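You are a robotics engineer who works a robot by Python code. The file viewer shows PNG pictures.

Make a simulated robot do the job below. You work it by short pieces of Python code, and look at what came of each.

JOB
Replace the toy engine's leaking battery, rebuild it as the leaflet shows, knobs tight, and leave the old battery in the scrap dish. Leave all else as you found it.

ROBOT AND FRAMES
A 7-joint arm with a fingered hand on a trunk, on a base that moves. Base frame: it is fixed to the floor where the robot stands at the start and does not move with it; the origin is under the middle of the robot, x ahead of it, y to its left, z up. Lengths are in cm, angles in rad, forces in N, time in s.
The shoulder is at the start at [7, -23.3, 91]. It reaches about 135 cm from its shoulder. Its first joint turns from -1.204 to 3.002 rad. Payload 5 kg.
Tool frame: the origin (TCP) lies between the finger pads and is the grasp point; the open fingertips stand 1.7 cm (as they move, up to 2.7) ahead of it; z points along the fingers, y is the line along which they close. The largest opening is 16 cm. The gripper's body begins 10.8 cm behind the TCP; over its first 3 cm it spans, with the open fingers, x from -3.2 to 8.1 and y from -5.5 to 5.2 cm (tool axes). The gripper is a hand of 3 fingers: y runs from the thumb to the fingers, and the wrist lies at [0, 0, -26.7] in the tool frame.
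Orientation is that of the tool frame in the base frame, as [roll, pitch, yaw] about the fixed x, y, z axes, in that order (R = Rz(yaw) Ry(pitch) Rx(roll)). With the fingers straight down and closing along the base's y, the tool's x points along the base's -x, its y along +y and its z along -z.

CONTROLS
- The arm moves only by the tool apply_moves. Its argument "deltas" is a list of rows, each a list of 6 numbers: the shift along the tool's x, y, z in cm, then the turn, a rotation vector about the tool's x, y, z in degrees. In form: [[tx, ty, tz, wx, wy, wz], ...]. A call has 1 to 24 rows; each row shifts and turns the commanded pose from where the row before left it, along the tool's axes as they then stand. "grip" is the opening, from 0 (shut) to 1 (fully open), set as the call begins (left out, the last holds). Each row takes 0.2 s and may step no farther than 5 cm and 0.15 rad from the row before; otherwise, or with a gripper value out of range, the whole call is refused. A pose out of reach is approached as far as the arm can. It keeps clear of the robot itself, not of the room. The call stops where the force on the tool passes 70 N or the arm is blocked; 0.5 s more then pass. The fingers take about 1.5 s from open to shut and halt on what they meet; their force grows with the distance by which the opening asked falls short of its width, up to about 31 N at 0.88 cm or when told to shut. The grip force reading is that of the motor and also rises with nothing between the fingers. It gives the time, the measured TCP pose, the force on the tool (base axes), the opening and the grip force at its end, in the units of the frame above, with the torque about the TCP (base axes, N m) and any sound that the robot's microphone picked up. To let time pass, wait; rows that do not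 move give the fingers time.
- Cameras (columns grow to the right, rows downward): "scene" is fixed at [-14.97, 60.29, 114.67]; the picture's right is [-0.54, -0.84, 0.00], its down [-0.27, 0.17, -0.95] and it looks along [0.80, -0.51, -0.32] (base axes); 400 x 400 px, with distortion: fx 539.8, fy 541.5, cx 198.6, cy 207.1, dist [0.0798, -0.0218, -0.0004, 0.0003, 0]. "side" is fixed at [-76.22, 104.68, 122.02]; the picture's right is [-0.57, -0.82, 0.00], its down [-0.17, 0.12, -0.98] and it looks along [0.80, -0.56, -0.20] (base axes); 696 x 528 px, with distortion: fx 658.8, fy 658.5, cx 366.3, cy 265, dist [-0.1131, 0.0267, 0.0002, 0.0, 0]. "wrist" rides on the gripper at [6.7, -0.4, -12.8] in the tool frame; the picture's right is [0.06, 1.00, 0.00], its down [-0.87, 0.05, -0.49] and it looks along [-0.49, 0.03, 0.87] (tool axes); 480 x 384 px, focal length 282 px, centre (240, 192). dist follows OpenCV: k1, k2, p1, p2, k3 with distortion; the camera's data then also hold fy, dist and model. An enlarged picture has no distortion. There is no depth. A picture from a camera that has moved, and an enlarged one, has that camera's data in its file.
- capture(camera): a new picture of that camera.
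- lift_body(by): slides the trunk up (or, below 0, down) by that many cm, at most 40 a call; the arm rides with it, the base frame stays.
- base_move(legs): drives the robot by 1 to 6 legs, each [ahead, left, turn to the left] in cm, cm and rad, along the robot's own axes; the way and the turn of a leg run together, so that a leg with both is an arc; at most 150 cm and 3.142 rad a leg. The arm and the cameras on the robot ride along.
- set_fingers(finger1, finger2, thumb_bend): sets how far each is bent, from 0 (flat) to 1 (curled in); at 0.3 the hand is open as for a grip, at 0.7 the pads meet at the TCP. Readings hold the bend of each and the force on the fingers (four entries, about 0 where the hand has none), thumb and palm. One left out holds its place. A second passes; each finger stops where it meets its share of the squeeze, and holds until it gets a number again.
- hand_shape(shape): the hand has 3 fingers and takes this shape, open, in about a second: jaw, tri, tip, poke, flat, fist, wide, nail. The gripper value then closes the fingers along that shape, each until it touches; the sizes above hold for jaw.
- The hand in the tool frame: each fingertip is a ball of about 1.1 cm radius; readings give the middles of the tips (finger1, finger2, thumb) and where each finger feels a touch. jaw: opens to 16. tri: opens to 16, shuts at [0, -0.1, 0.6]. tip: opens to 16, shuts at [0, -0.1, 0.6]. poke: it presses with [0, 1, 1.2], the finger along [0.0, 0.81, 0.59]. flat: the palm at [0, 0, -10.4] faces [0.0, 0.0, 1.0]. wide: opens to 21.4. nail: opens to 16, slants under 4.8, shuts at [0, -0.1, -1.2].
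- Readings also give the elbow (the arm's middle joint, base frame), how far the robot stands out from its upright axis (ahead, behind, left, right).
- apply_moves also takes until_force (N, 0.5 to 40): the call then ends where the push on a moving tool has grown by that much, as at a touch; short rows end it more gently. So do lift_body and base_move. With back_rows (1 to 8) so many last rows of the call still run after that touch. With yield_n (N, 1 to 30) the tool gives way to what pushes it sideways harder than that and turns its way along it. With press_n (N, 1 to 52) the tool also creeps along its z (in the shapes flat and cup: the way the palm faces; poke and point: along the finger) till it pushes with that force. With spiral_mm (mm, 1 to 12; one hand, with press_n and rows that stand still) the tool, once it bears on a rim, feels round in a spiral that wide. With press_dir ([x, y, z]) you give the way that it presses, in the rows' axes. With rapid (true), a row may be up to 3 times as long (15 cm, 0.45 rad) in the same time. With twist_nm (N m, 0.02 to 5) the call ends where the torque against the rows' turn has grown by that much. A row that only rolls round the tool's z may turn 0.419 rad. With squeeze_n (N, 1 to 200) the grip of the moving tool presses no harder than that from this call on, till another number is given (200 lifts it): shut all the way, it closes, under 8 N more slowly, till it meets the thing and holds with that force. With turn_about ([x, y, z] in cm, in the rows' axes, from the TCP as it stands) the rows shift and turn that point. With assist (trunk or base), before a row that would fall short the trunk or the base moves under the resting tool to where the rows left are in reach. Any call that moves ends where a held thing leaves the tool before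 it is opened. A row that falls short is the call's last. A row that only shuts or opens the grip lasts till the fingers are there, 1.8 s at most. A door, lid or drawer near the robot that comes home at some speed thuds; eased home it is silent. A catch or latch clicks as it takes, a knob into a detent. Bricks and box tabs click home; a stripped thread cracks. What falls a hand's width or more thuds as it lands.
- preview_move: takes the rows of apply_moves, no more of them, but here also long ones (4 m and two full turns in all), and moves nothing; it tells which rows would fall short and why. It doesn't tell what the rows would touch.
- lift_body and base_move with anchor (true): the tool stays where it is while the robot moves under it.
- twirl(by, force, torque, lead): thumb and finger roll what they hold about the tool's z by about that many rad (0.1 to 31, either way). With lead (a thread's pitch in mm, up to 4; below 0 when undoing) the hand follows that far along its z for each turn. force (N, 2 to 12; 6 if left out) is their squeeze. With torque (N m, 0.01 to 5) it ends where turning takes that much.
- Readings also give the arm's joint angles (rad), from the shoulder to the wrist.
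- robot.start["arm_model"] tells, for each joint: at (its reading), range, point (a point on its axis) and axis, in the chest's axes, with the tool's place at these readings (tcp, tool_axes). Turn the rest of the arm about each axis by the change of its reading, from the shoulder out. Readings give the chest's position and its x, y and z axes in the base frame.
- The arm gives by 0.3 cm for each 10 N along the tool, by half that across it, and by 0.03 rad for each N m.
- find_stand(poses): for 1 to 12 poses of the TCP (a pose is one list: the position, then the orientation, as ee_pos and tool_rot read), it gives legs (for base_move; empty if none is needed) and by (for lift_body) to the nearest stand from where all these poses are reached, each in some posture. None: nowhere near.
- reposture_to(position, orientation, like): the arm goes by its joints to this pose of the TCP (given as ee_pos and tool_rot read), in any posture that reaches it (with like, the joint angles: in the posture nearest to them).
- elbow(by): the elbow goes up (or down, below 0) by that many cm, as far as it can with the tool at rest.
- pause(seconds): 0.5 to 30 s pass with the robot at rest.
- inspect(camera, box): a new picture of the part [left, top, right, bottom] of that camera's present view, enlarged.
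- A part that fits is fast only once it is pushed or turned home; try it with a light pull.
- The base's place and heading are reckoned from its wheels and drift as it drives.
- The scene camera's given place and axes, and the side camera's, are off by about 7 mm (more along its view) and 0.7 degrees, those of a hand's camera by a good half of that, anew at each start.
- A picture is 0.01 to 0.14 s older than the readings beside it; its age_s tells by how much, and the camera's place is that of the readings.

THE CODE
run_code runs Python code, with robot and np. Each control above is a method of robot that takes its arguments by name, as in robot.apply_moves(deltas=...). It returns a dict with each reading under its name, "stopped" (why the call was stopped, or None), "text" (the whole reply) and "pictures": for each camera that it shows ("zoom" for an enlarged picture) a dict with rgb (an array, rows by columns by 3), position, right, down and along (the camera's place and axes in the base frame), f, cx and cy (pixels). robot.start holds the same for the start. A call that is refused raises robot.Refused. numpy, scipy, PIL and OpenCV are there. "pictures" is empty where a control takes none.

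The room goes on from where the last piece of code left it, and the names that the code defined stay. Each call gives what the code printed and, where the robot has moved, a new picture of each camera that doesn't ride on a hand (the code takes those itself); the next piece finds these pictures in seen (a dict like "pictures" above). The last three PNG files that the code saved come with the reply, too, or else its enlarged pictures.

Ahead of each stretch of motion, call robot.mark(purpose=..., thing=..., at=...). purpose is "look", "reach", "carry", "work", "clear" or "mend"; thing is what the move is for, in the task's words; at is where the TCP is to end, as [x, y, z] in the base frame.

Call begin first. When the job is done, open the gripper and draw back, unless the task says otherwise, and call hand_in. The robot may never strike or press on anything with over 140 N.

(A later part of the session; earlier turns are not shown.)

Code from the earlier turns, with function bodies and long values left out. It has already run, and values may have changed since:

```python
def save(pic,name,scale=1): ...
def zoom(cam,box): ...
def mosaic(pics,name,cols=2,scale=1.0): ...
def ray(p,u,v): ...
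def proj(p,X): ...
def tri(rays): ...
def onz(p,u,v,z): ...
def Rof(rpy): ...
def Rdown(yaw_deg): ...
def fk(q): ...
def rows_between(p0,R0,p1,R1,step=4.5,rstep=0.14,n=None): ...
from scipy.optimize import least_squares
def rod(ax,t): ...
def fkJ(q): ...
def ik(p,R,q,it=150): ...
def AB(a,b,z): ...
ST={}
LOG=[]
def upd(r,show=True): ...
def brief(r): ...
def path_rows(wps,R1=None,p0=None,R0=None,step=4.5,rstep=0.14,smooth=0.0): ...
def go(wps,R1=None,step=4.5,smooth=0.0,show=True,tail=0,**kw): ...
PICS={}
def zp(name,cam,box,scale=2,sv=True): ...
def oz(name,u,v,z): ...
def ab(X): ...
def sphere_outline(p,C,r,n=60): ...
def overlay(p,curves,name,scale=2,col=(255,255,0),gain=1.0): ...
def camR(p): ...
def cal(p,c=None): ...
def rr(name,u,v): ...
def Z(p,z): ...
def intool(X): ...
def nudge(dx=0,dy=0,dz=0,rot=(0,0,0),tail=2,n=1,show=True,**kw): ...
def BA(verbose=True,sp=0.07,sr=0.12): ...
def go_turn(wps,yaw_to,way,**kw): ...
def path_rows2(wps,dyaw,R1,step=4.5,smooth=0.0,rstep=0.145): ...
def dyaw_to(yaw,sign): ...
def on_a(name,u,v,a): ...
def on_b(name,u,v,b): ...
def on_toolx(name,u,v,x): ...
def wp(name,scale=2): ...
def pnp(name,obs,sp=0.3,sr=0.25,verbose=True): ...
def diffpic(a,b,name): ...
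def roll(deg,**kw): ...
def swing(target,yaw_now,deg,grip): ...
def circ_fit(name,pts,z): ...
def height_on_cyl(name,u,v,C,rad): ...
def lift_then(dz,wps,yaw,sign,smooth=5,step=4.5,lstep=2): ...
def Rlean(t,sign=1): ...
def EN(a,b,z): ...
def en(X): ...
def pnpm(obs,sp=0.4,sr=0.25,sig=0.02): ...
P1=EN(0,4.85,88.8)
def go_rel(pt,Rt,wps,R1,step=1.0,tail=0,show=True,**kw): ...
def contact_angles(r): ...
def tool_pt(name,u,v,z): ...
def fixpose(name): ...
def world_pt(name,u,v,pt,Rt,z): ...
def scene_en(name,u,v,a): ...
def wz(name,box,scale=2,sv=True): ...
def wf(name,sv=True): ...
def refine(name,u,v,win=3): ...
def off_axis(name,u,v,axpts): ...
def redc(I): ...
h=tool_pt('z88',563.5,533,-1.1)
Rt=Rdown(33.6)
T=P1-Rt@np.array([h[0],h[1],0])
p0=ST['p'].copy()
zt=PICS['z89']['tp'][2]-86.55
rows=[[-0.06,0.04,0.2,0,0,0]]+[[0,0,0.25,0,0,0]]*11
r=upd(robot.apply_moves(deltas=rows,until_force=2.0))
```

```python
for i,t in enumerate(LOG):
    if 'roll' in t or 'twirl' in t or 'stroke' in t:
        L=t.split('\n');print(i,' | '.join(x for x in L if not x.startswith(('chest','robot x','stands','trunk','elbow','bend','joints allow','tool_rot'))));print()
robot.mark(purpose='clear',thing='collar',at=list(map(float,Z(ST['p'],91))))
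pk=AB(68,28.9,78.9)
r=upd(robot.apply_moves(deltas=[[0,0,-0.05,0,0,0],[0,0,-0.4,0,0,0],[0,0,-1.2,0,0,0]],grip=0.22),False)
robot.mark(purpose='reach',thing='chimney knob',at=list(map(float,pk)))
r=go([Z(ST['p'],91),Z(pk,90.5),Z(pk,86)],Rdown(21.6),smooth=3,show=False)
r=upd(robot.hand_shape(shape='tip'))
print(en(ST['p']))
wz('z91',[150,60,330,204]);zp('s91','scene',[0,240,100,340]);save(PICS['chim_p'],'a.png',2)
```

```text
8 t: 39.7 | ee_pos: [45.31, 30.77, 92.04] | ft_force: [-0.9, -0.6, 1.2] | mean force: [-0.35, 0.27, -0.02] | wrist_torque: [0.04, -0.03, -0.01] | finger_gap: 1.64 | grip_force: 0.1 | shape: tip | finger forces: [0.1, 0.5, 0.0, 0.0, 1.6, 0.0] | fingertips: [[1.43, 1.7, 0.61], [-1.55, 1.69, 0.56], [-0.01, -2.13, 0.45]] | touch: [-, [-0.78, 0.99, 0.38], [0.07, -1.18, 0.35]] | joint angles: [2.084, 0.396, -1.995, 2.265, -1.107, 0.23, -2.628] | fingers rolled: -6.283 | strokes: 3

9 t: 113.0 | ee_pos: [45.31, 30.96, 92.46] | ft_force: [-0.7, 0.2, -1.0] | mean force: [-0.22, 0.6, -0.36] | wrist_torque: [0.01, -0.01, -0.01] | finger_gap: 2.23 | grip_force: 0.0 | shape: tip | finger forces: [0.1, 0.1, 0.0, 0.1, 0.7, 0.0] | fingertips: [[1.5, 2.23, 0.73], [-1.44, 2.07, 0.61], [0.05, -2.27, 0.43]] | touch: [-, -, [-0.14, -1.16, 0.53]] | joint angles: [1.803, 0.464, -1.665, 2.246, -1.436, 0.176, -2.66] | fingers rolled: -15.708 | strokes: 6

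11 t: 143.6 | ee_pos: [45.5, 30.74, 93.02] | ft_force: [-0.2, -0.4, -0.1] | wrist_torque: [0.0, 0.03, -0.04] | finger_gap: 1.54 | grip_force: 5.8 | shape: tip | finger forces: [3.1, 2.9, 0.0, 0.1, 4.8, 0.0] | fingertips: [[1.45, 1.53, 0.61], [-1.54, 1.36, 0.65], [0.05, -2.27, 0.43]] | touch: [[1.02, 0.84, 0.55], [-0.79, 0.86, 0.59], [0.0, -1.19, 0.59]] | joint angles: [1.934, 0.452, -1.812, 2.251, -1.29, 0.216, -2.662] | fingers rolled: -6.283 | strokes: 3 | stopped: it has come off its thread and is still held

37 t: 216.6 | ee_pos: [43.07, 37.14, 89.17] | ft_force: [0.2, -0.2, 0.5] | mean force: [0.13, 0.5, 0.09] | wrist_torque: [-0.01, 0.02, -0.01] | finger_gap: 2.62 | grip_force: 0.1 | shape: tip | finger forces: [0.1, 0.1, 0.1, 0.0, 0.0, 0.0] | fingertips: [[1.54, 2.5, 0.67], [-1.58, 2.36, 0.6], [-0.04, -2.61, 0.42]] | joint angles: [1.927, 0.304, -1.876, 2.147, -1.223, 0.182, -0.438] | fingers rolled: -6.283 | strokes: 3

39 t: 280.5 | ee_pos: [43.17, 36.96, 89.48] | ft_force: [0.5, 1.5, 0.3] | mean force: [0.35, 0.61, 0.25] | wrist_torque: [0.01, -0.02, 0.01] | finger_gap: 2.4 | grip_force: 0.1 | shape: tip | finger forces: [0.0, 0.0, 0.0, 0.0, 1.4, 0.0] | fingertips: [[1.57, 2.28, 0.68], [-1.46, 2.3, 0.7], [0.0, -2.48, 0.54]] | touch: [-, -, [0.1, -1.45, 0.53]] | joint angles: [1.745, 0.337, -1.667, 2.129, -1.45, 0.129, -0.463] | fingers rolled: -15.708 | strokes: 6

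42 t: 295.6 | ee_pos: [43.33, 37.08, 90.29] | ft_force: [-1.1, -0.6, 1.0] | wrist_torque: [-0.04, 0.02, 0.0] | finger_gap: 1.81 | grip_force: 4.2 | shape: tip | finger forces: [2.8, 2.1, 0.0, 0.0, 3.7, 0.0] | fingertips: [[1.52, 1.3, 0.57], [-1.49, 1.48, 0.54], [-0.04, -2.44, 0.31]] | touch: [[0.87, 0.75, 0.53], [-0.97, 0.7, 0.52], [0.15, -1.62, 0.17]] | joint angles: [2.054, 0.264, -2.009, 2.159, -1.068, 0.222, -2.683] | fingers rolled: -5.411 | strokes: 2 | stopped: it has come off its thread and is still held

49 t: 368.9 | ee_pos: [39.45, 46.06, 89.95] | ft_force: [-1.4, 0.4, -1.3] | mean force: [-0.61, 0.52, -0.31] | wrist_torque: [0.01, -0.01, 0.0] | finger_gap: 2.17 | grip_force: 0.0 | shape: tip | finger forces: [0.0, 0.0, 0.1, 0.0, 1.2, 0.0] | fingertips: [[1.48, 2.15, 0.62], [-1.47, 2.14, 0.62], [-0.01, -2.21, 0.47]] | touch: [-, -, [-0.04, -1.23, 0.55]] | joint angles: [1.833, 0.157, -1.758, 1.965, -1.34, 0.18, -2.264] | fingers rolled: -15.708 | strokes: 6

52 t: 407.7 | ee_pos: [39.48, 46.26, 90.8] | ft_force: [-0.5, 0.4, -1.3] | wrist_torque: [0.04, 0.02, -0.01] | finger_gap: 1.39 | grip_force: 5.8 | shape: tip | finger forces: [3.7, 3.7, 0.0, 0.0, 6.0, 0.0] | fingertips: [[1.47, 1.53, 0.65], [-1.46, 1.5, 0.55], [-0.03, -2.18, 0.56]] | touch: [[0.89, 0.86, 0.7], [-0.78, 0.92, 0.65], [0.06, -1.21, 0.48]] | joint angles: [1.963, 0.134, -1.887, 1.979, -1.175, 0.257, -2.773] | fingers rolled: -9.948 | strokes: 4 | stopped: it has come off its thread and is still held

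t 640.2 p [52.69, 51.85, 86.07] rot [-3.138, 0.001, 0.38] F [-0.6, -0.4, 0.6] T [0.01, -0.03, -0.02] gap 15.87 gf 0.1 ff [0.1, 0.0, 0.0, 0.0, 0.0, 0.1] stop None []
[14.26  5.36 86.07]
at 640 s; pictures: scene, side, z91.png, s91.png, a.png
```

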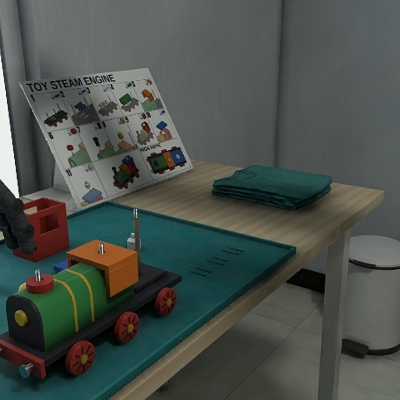

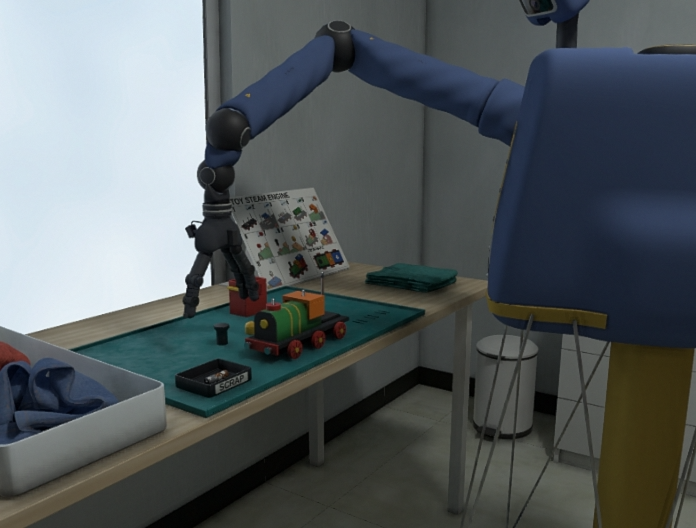

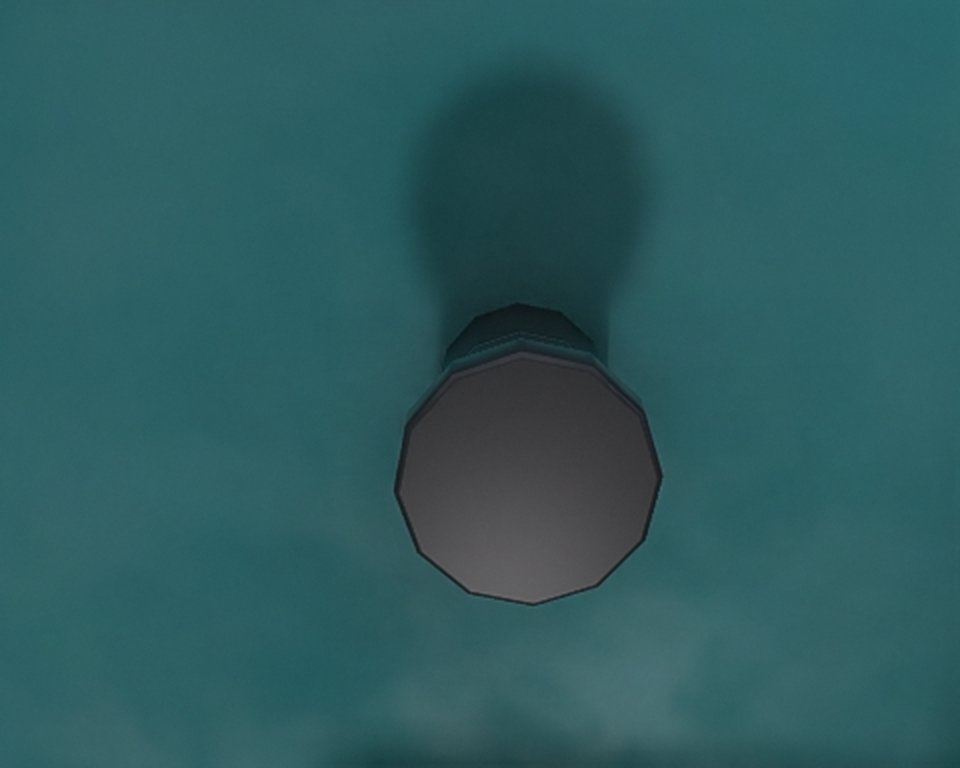

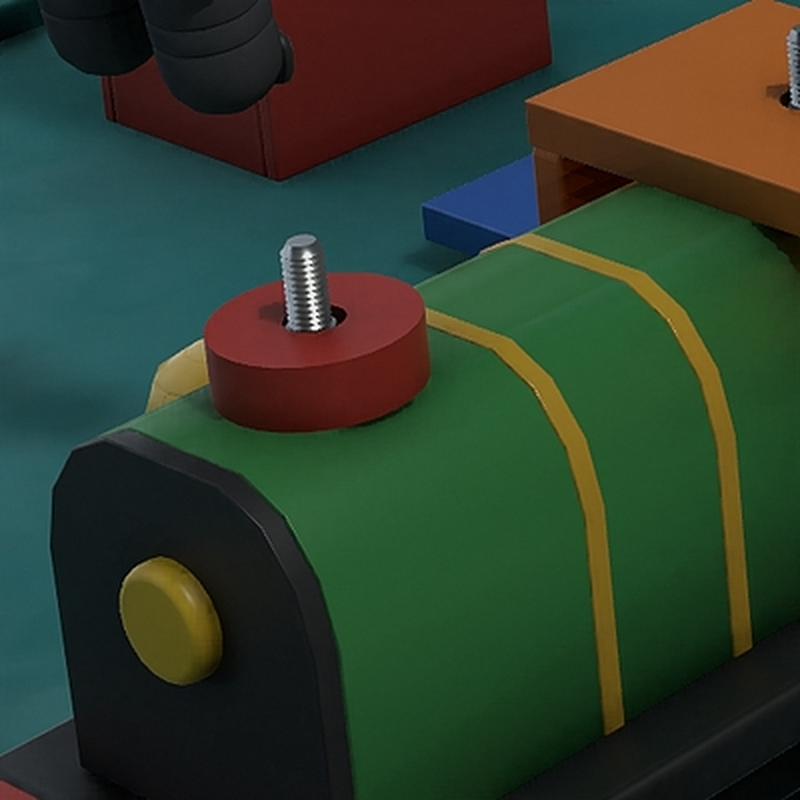

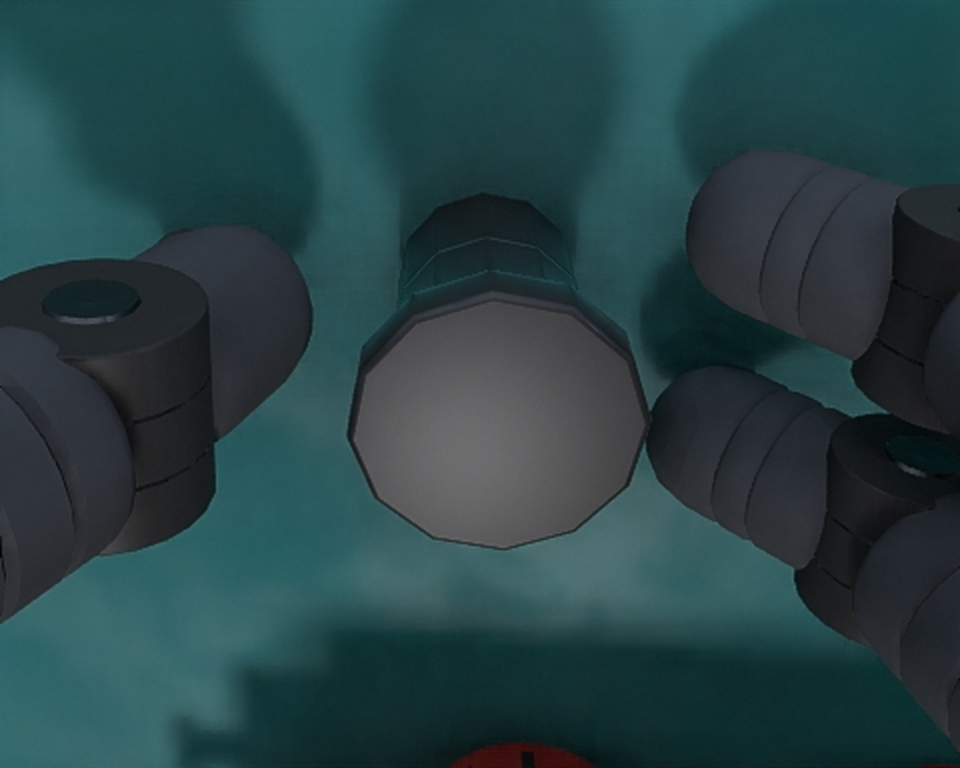

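```python
def isect(a,b,c,d):
    a,b,c,d=[np.array(x,float) for x in(a,b,c,d)];t=np.linalg.solve(np.c_[b-a,c-d],c-a)[0];return a+t*(b-a)
u,v=isect((395,491),(662,476),(522,355),(533,604));zt=ST['p'][2]-80.9
h=tool_pt('z91',u,v,zt);print(u,v,h,np.linalg.norm(tool_pt('z91',395,491,zt)-tool_pt('z91',662,476,zt)))
dz=ST['p'][2]-78.95
rows=[[h[0]/2,h[1]/2,1.0,0,0,0]]*2+[[0,0,(dz-2)*f,0,0,0] for f in(0.3,0.3,0.25,0.15)]+[[0]*6]
r=upd(robot.apply_moves(deltas=rows,grip=0.29),False)
wz('z92',[130,100,370,292])
print(en(ST['p']),r['fingertips'])
```

```text
527.6787450486136 483.5461379186172 [-0.1  -0.03  5.17] 3.3291349064055713
[14.18  5.6  78.87] [[1.44, 3.59, 0.64], [-1.49, 3.56, 0.68], [0.02, -4.71, 0.53]]
at 642 s; pictures: scene, side, z92.png
```

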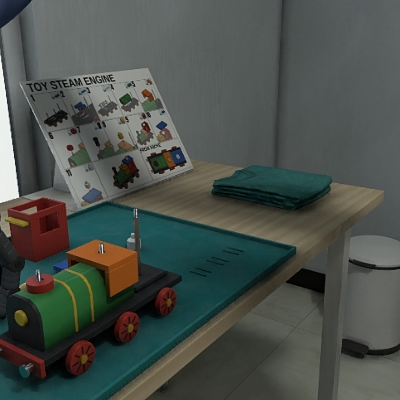

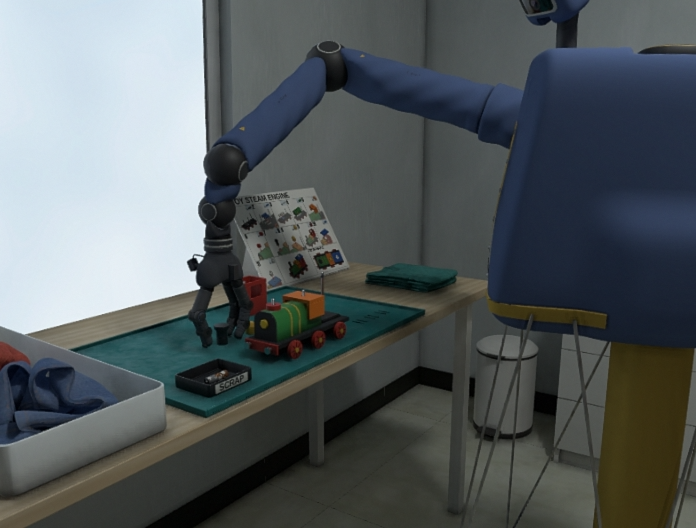

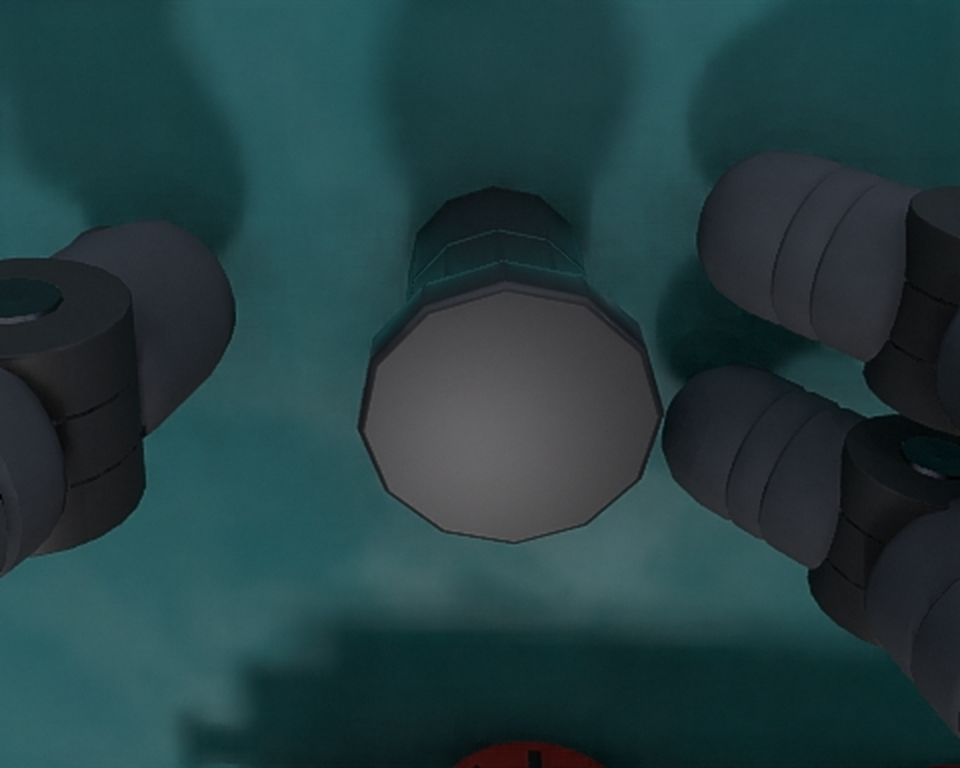

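```python
u,v=isect((359,427),(663,412),(505,289),(514,543));h=tool_pt('z92',u,v,-2.0);print(h)
r=upd(robot.apply_moves(deltas=[[h[0]*0.7,h[1]*0.7,0,0,0,0]]+[[0]*6]*3,grip=0.0,squeeze_n=9));print(en(ST['p']),r['fingertips'],contact_angles(r))
wz('z93',[130,100,370,292])
```

```text
[ 0.1   0.13 -2.  ]
t 643.4 p [52.5, 51.91, 78.86] rot [-3.138, 0.001, 0.38] F [-0.8, -0.4, 0.8] T [-0.02, 0.02, 0.0] gap 1.83 gf 0.0 ff [0.2, 0.3, 0.0, 0.0, 0.5, 0.1] stop None ['mean force: [-0.1, -0.12, -0.01]', 'touch: [[0.91, 0.95, 0.57], -, [-0.02, -1.2, 0.48]]', "joints allow a turn about the tool's z of: [4.363, -1.92]"]
[14.1   5.49 78.86] [[1.54, 1.76, 0.61], [-1.57, 1.65, 0.65], [-0.06, -2.35, 0.51]] [-2.8, None, -1.5]
at 643 s; pictures: scene, side, z93.png
```

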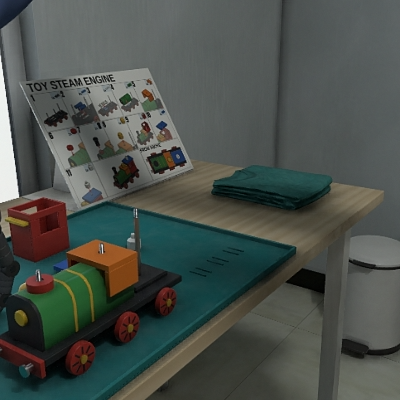

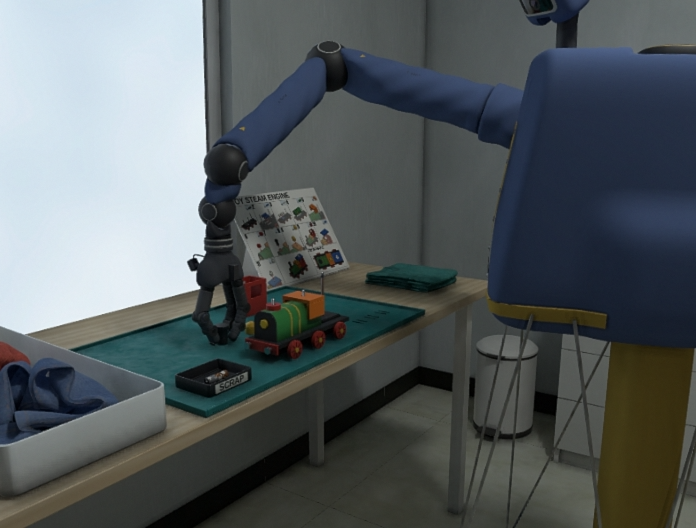

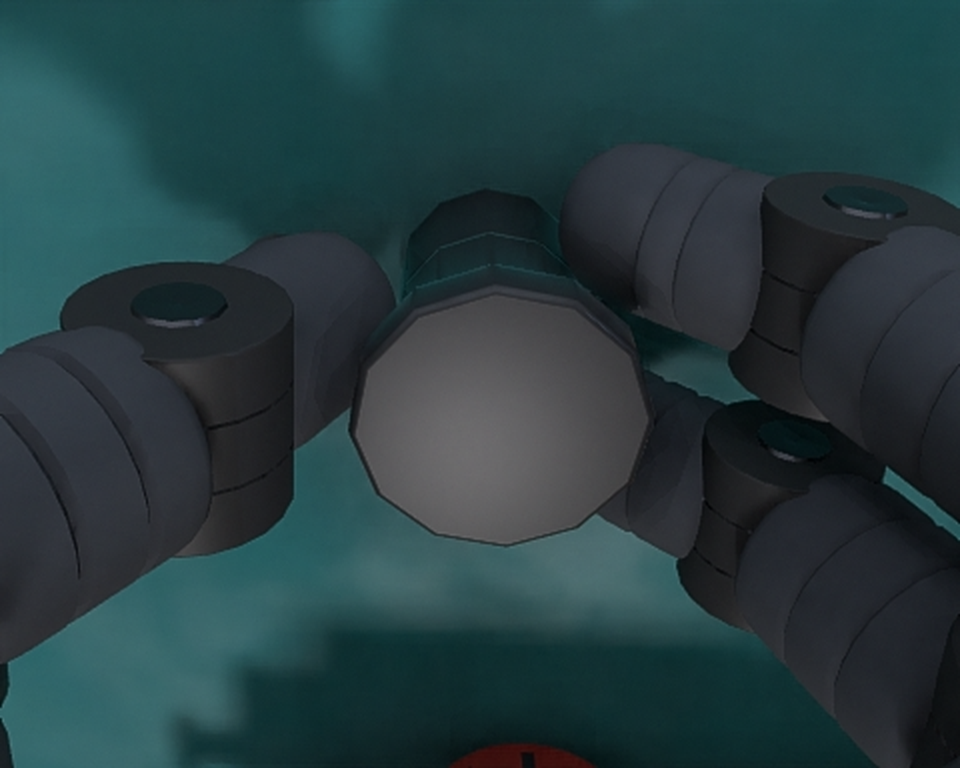

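```python
r=upd(robot.apply_moves(deltas=[[0]*6]*2+[[0,0,-0.5,0,0,0],[0,0,-1.0,0,0,0]]));print(r['fingertips'],contact_angles(r))
assert r['grip_force']>5 and min(r['finger_forces'][:2] if 'finger_forces' in r else [2])>1
robot.mark(purpose='carry',thing='chimney knob',at=list(map(float,Z(P1,90.3))))
rows=path_rows([Z(ST['p'],93),Z(P1,93),Z(P1,91.7)],Rdown(21.6),step=2.5,smooth=3)
r=upd(robot.apply_moves(deltas=rows+[[0]*6]*2));print(en(ST['p']),r['fingertips'],contact_angles(r))
wz('z94',[130,100,370,292]);zp('d94','side',[255,275,300,320]);zp('s94','scene',[5,225,75,295])
```

```text
t 644.7 p [52.53, 51.89, 80.39] rot [-3.138, -0.001, 0.38] F [-0.2, 0.5, 0.5] T [0.01, 0.02, 0.0] gap 1.73 gf 9.5 ff [3.8, 3.3, 0.0, 0.0, 7.2, 0.1] stop None ['touch: [[1.06, 0.96, 0.56], [-0.84, 1.03, 0.55], [0.0, -1.11, 0.4]]', "joints allow a turn about the tool's z of: [4.363, -1.92]"]
[[1.5, 1.56, 0.62], [-1.5, 1.52, 0.64], [0.02, -2.06, 0.36]] [-5.7, -10.4, 2.4]
t 647.3 p [39.65, 46.24, 91.75] rot [-3.141, 0.001, 0.372] F [-0.3, 0.1, -0.7] T [-0.01, 0.0, 0.02] gap 1.7 gf 9.3 ff [3.9, 3.3, 0.0, 0.1, 7.0, 0.0] stop None ['mean force: [-0.74, 0.16, -0.81]', 'touch: [[1.06, 0.95, 0.49], [-0.85, 0.95, 0.58], [0.09, -1.15, 0.36]]', "joints allow a turn about the tool's z of: [4.014, -2.094]"]
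[ 0.07  4.9  91.75] [[1.5, 1.56, 0.62], [-1.5, 1.52, 0.64], [0.02, -2.06, 0.36]] [-12.0, -6.0, 0.0]
at 647 s; pictures: scene, side, z94.png, d94.png, s94.png
```

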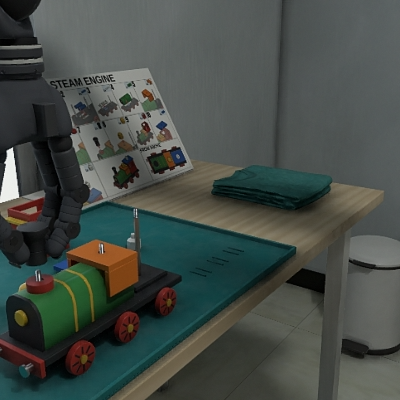

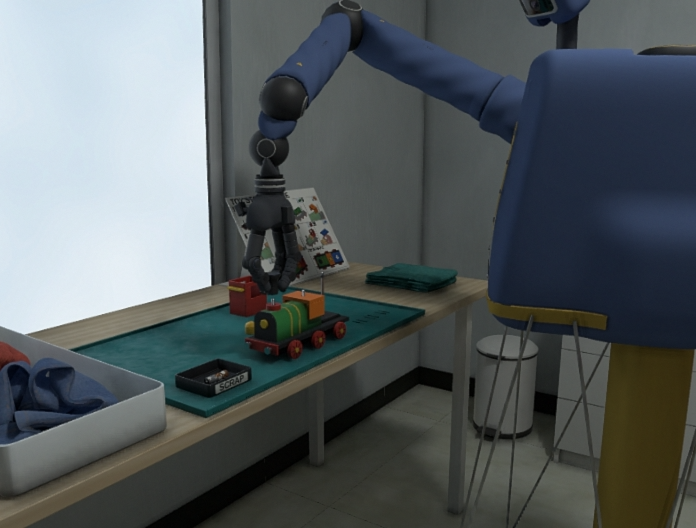

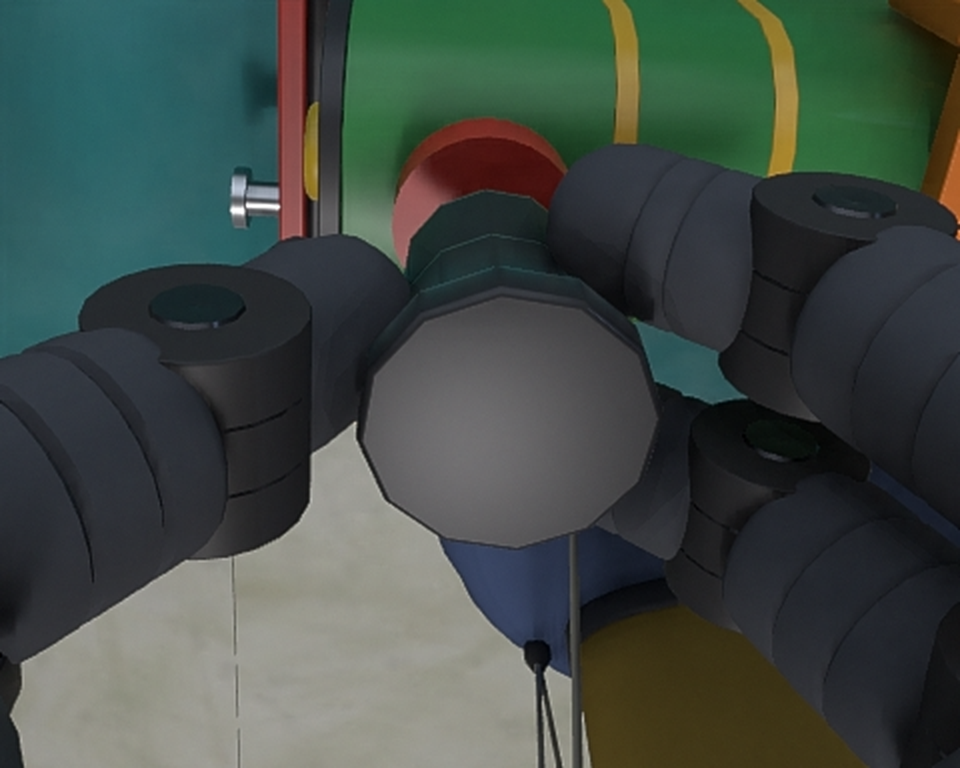

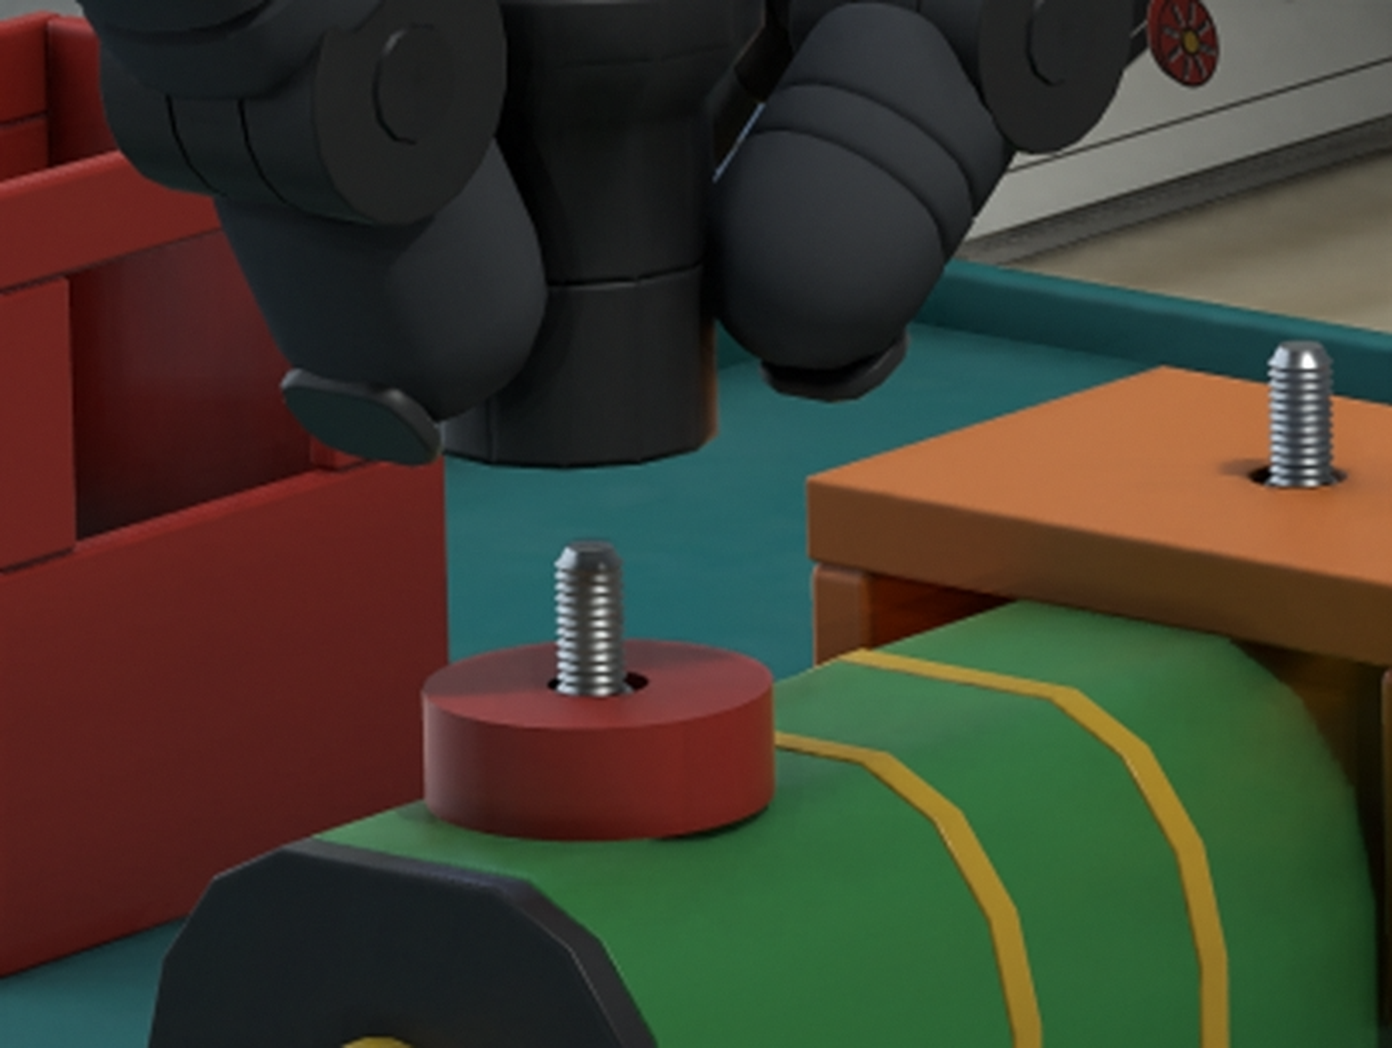

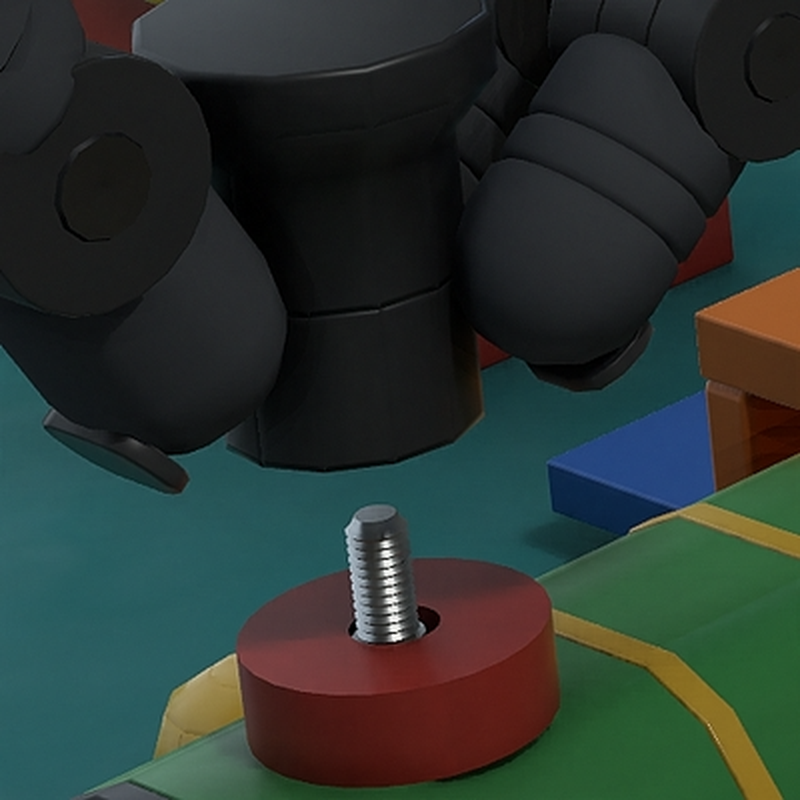

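```python
zt=ST['p'][2]-87.55
pts=np.array([tool_pt('z94',u,v,zt)[:2] for u,v in[(393,222),(398,195),(420,163),(450,144),(484,137),(520,143),(548,161),(566,182)]])
c=least_squares(lambda c:np.linalg.norm(pts-c,axis=1)-1.5,[0,0]);print('collar',c.x,np.round(c.fun,2))
u,v=isect((357,429),(661,418),(503,294),(512,548));print('top',tool_pt('z94',u,v,-2.03),'base vertex',tool_pt('z94',489,190,2.17),tool_pt('z94',446,203,2.17),tool_pt('z94',533,200,2.17))
print('P1 by readings',intool(P1))
```

```text
collar [-0.18  0.1 ] [-0.03 -0.01  0.    0.01  0.01  0.01 -0.02 -0.02]
top [ 0.06  0.11 -2.03] base vertex [ 1.22 -0.04  2.17] [ 0.99 -0.61  2.17] [1.11 0.58 2.17]
P1 by readings [-0.07  0.05  2.95]
at 647 s; pictures: none, as the robot has not moved
```

```python
rows=[[-0.11,0.0,0.25,0,0,0]]+[[0,0,0.2,0,0,0]]*9
r=upd(robot.apply_moves(deltas=rows,until_force=2.5));print(en(ST['p']),r['fingertips'],contact_angles(r))
wz('z95',[130,100,370,292]);zp('d95','side',[255,275,300,320]);zp('s95','scene',[5,225,75,295])
```

```text
t 649.5 p [39.38, 46.3, 90.24] rot [-3.141, 0.003, 0.372] F [-0.7, 2.0, -1.8] T [-0.02, 0.04, 0.01] gap 1.66 gf 9.3 ff [3.7, 3.3, 0.0, 0.1, 7.9, 0.0] stop stopped in row 8: the force on the tool changed by as much as was asked; the commanded pose now lies on the row's line, as far along as the tool got ['touch: [[0.99, 0.91, 0.62], [-0.83, 0.97, 0.6], [-0.03, -1.18, 0.48]]', "joints allow a turn about the tool's z of: [4.014, -2.094]", "stopped in row 8: the force on the tool changed by as much as was asked; the commanded pose now lies on the row's line, as far along as the tool got"]
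[-0.16  5.05 90.24] [[1.5, 1.56, 0.62], [-1.52, 1.42, 0.63], [0.02, -2.06, 0.36]] [0.0, -3.8, 7.8]
at 650 s; pictures: scene, side, z95.png, d95.png, s95.png
```

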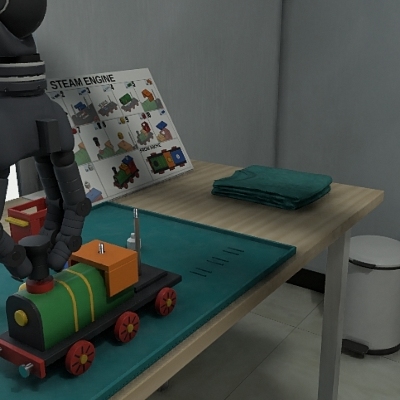

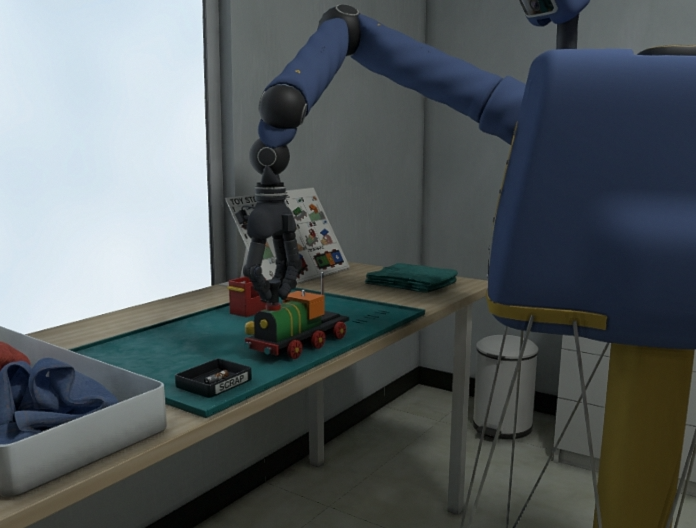

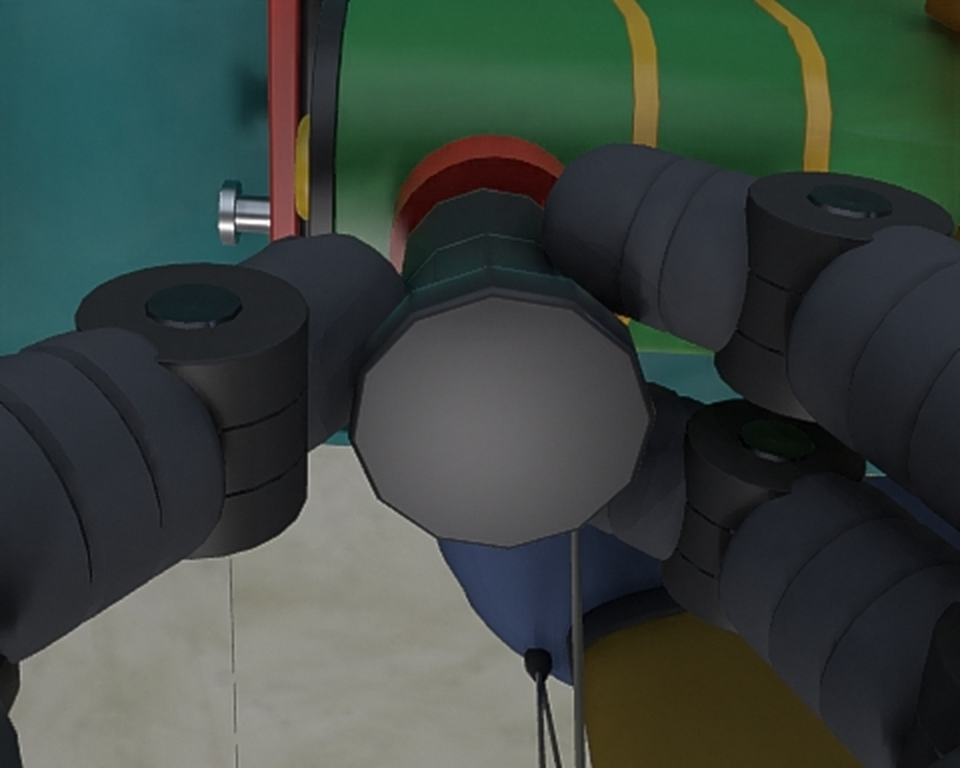

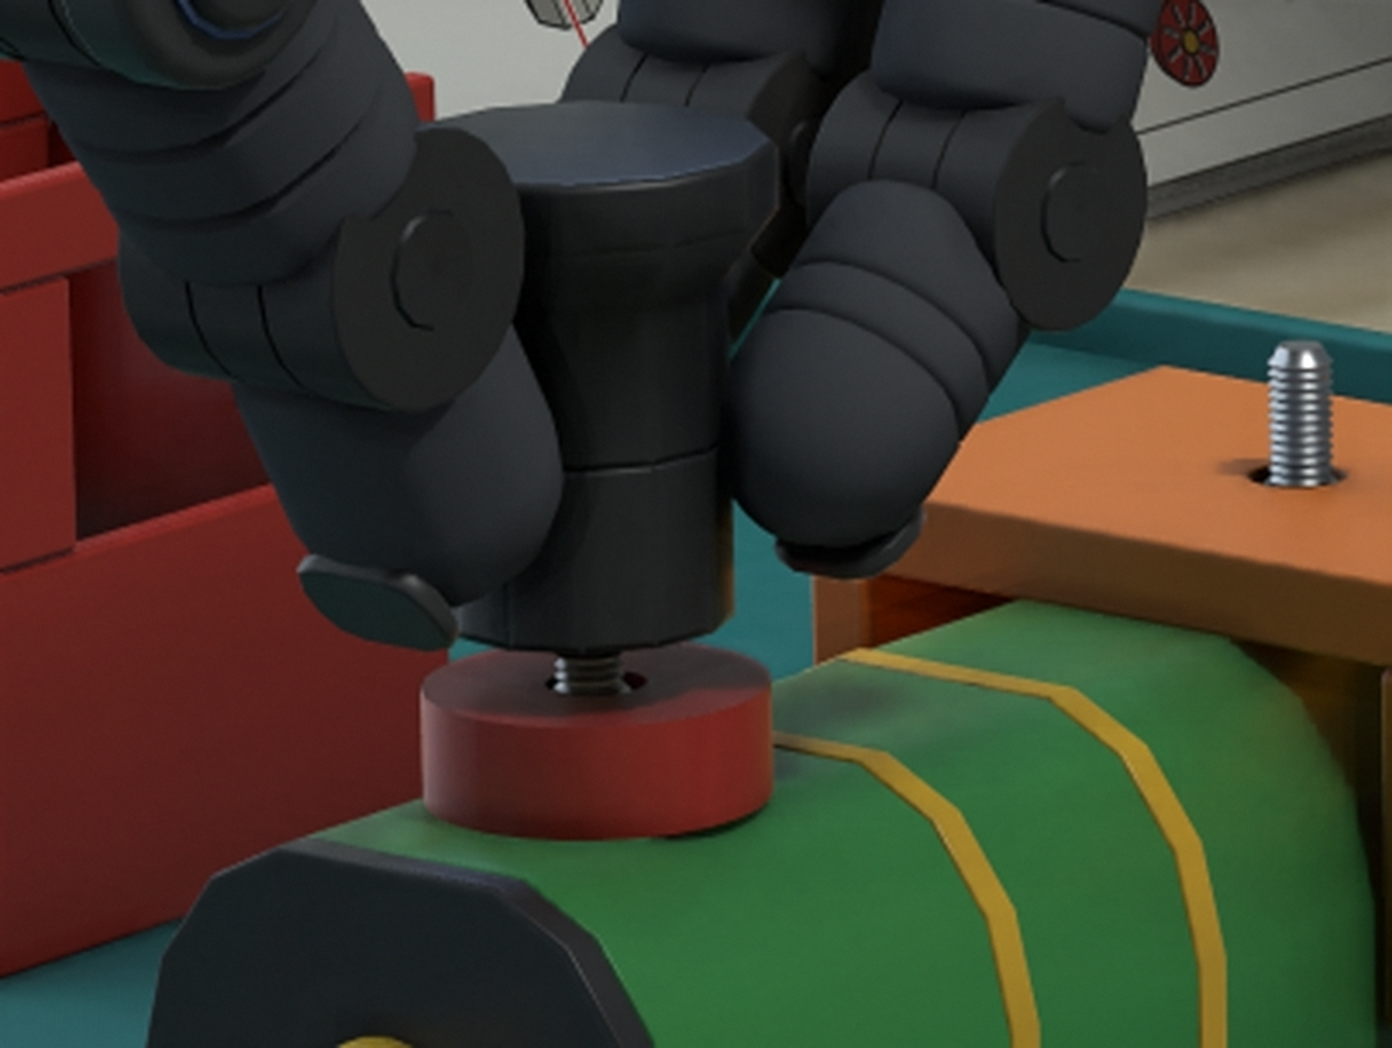

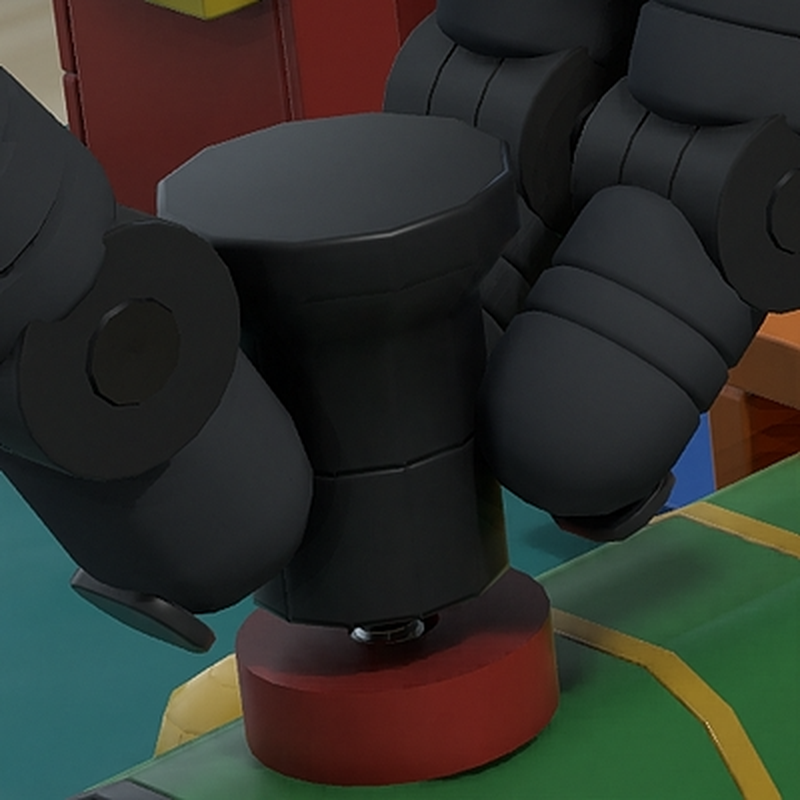

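```python
robot.mark(purpose='work',thing='chimney knob',at=list(map(float,Z(P1,89.7))))
r=upd(robot.twirl(by=15.7,lead=1.5,force=6,torque=0.15),False);print(r['text']);print(en(ST['p']))
wz('z96',[130,100,370,292]);zp('d96','side',[255,275,300,320]);zp('s96','scene',[5,225,75,295])
```

```text
t: 698.3
ee_pos: [39.48, 46.09, 89.76]
tool_rot: [-3.14, -0.007, -2.78]
ft_force: [0.3, 0.9, -0.3]
mean force: [0.2, 0.74, -0.85]
wrist_torque: [-0.04, 0.02, -0.02]
finger_gap: 2.37
grip_force: 0.0
shape: tip
bend: [0.63, 0.64, 0.64]
finger forces: [0.0, 0.1, 0.1, 0.0, 0.0, 0.0]
fingertips: [[1.44, 2.34, 0.67], [-1.49, 2.36, 0.58], [0.02, -2.37, 0.56]]
joint angles: [1.735, 0.169, -1.653, 1.948, -1.461, 0.133, 2.061]
elbow: [67.27, 14.09, 129.93]
trunk travel left (down, up): [-60.3, 33.7]
robot x, y, heading: [-0.09, 0.32, 0.645]
stands out: [70.7, 28.0, 28.0, 36.9]
chest position: [0.54, 0.03, 121.24]
chest axes: [[0.7994, 0.6007, -0.0047], [-0.6007, 0.7995, 0.0016], [0.0048, 0.0015, 1.0]]
fingers rolled: 15.708
strokes: 6
[-0.14  4.82 89.76]
at 698 s; pictures: scene, side, z96.png, d96.png, s96.png
```

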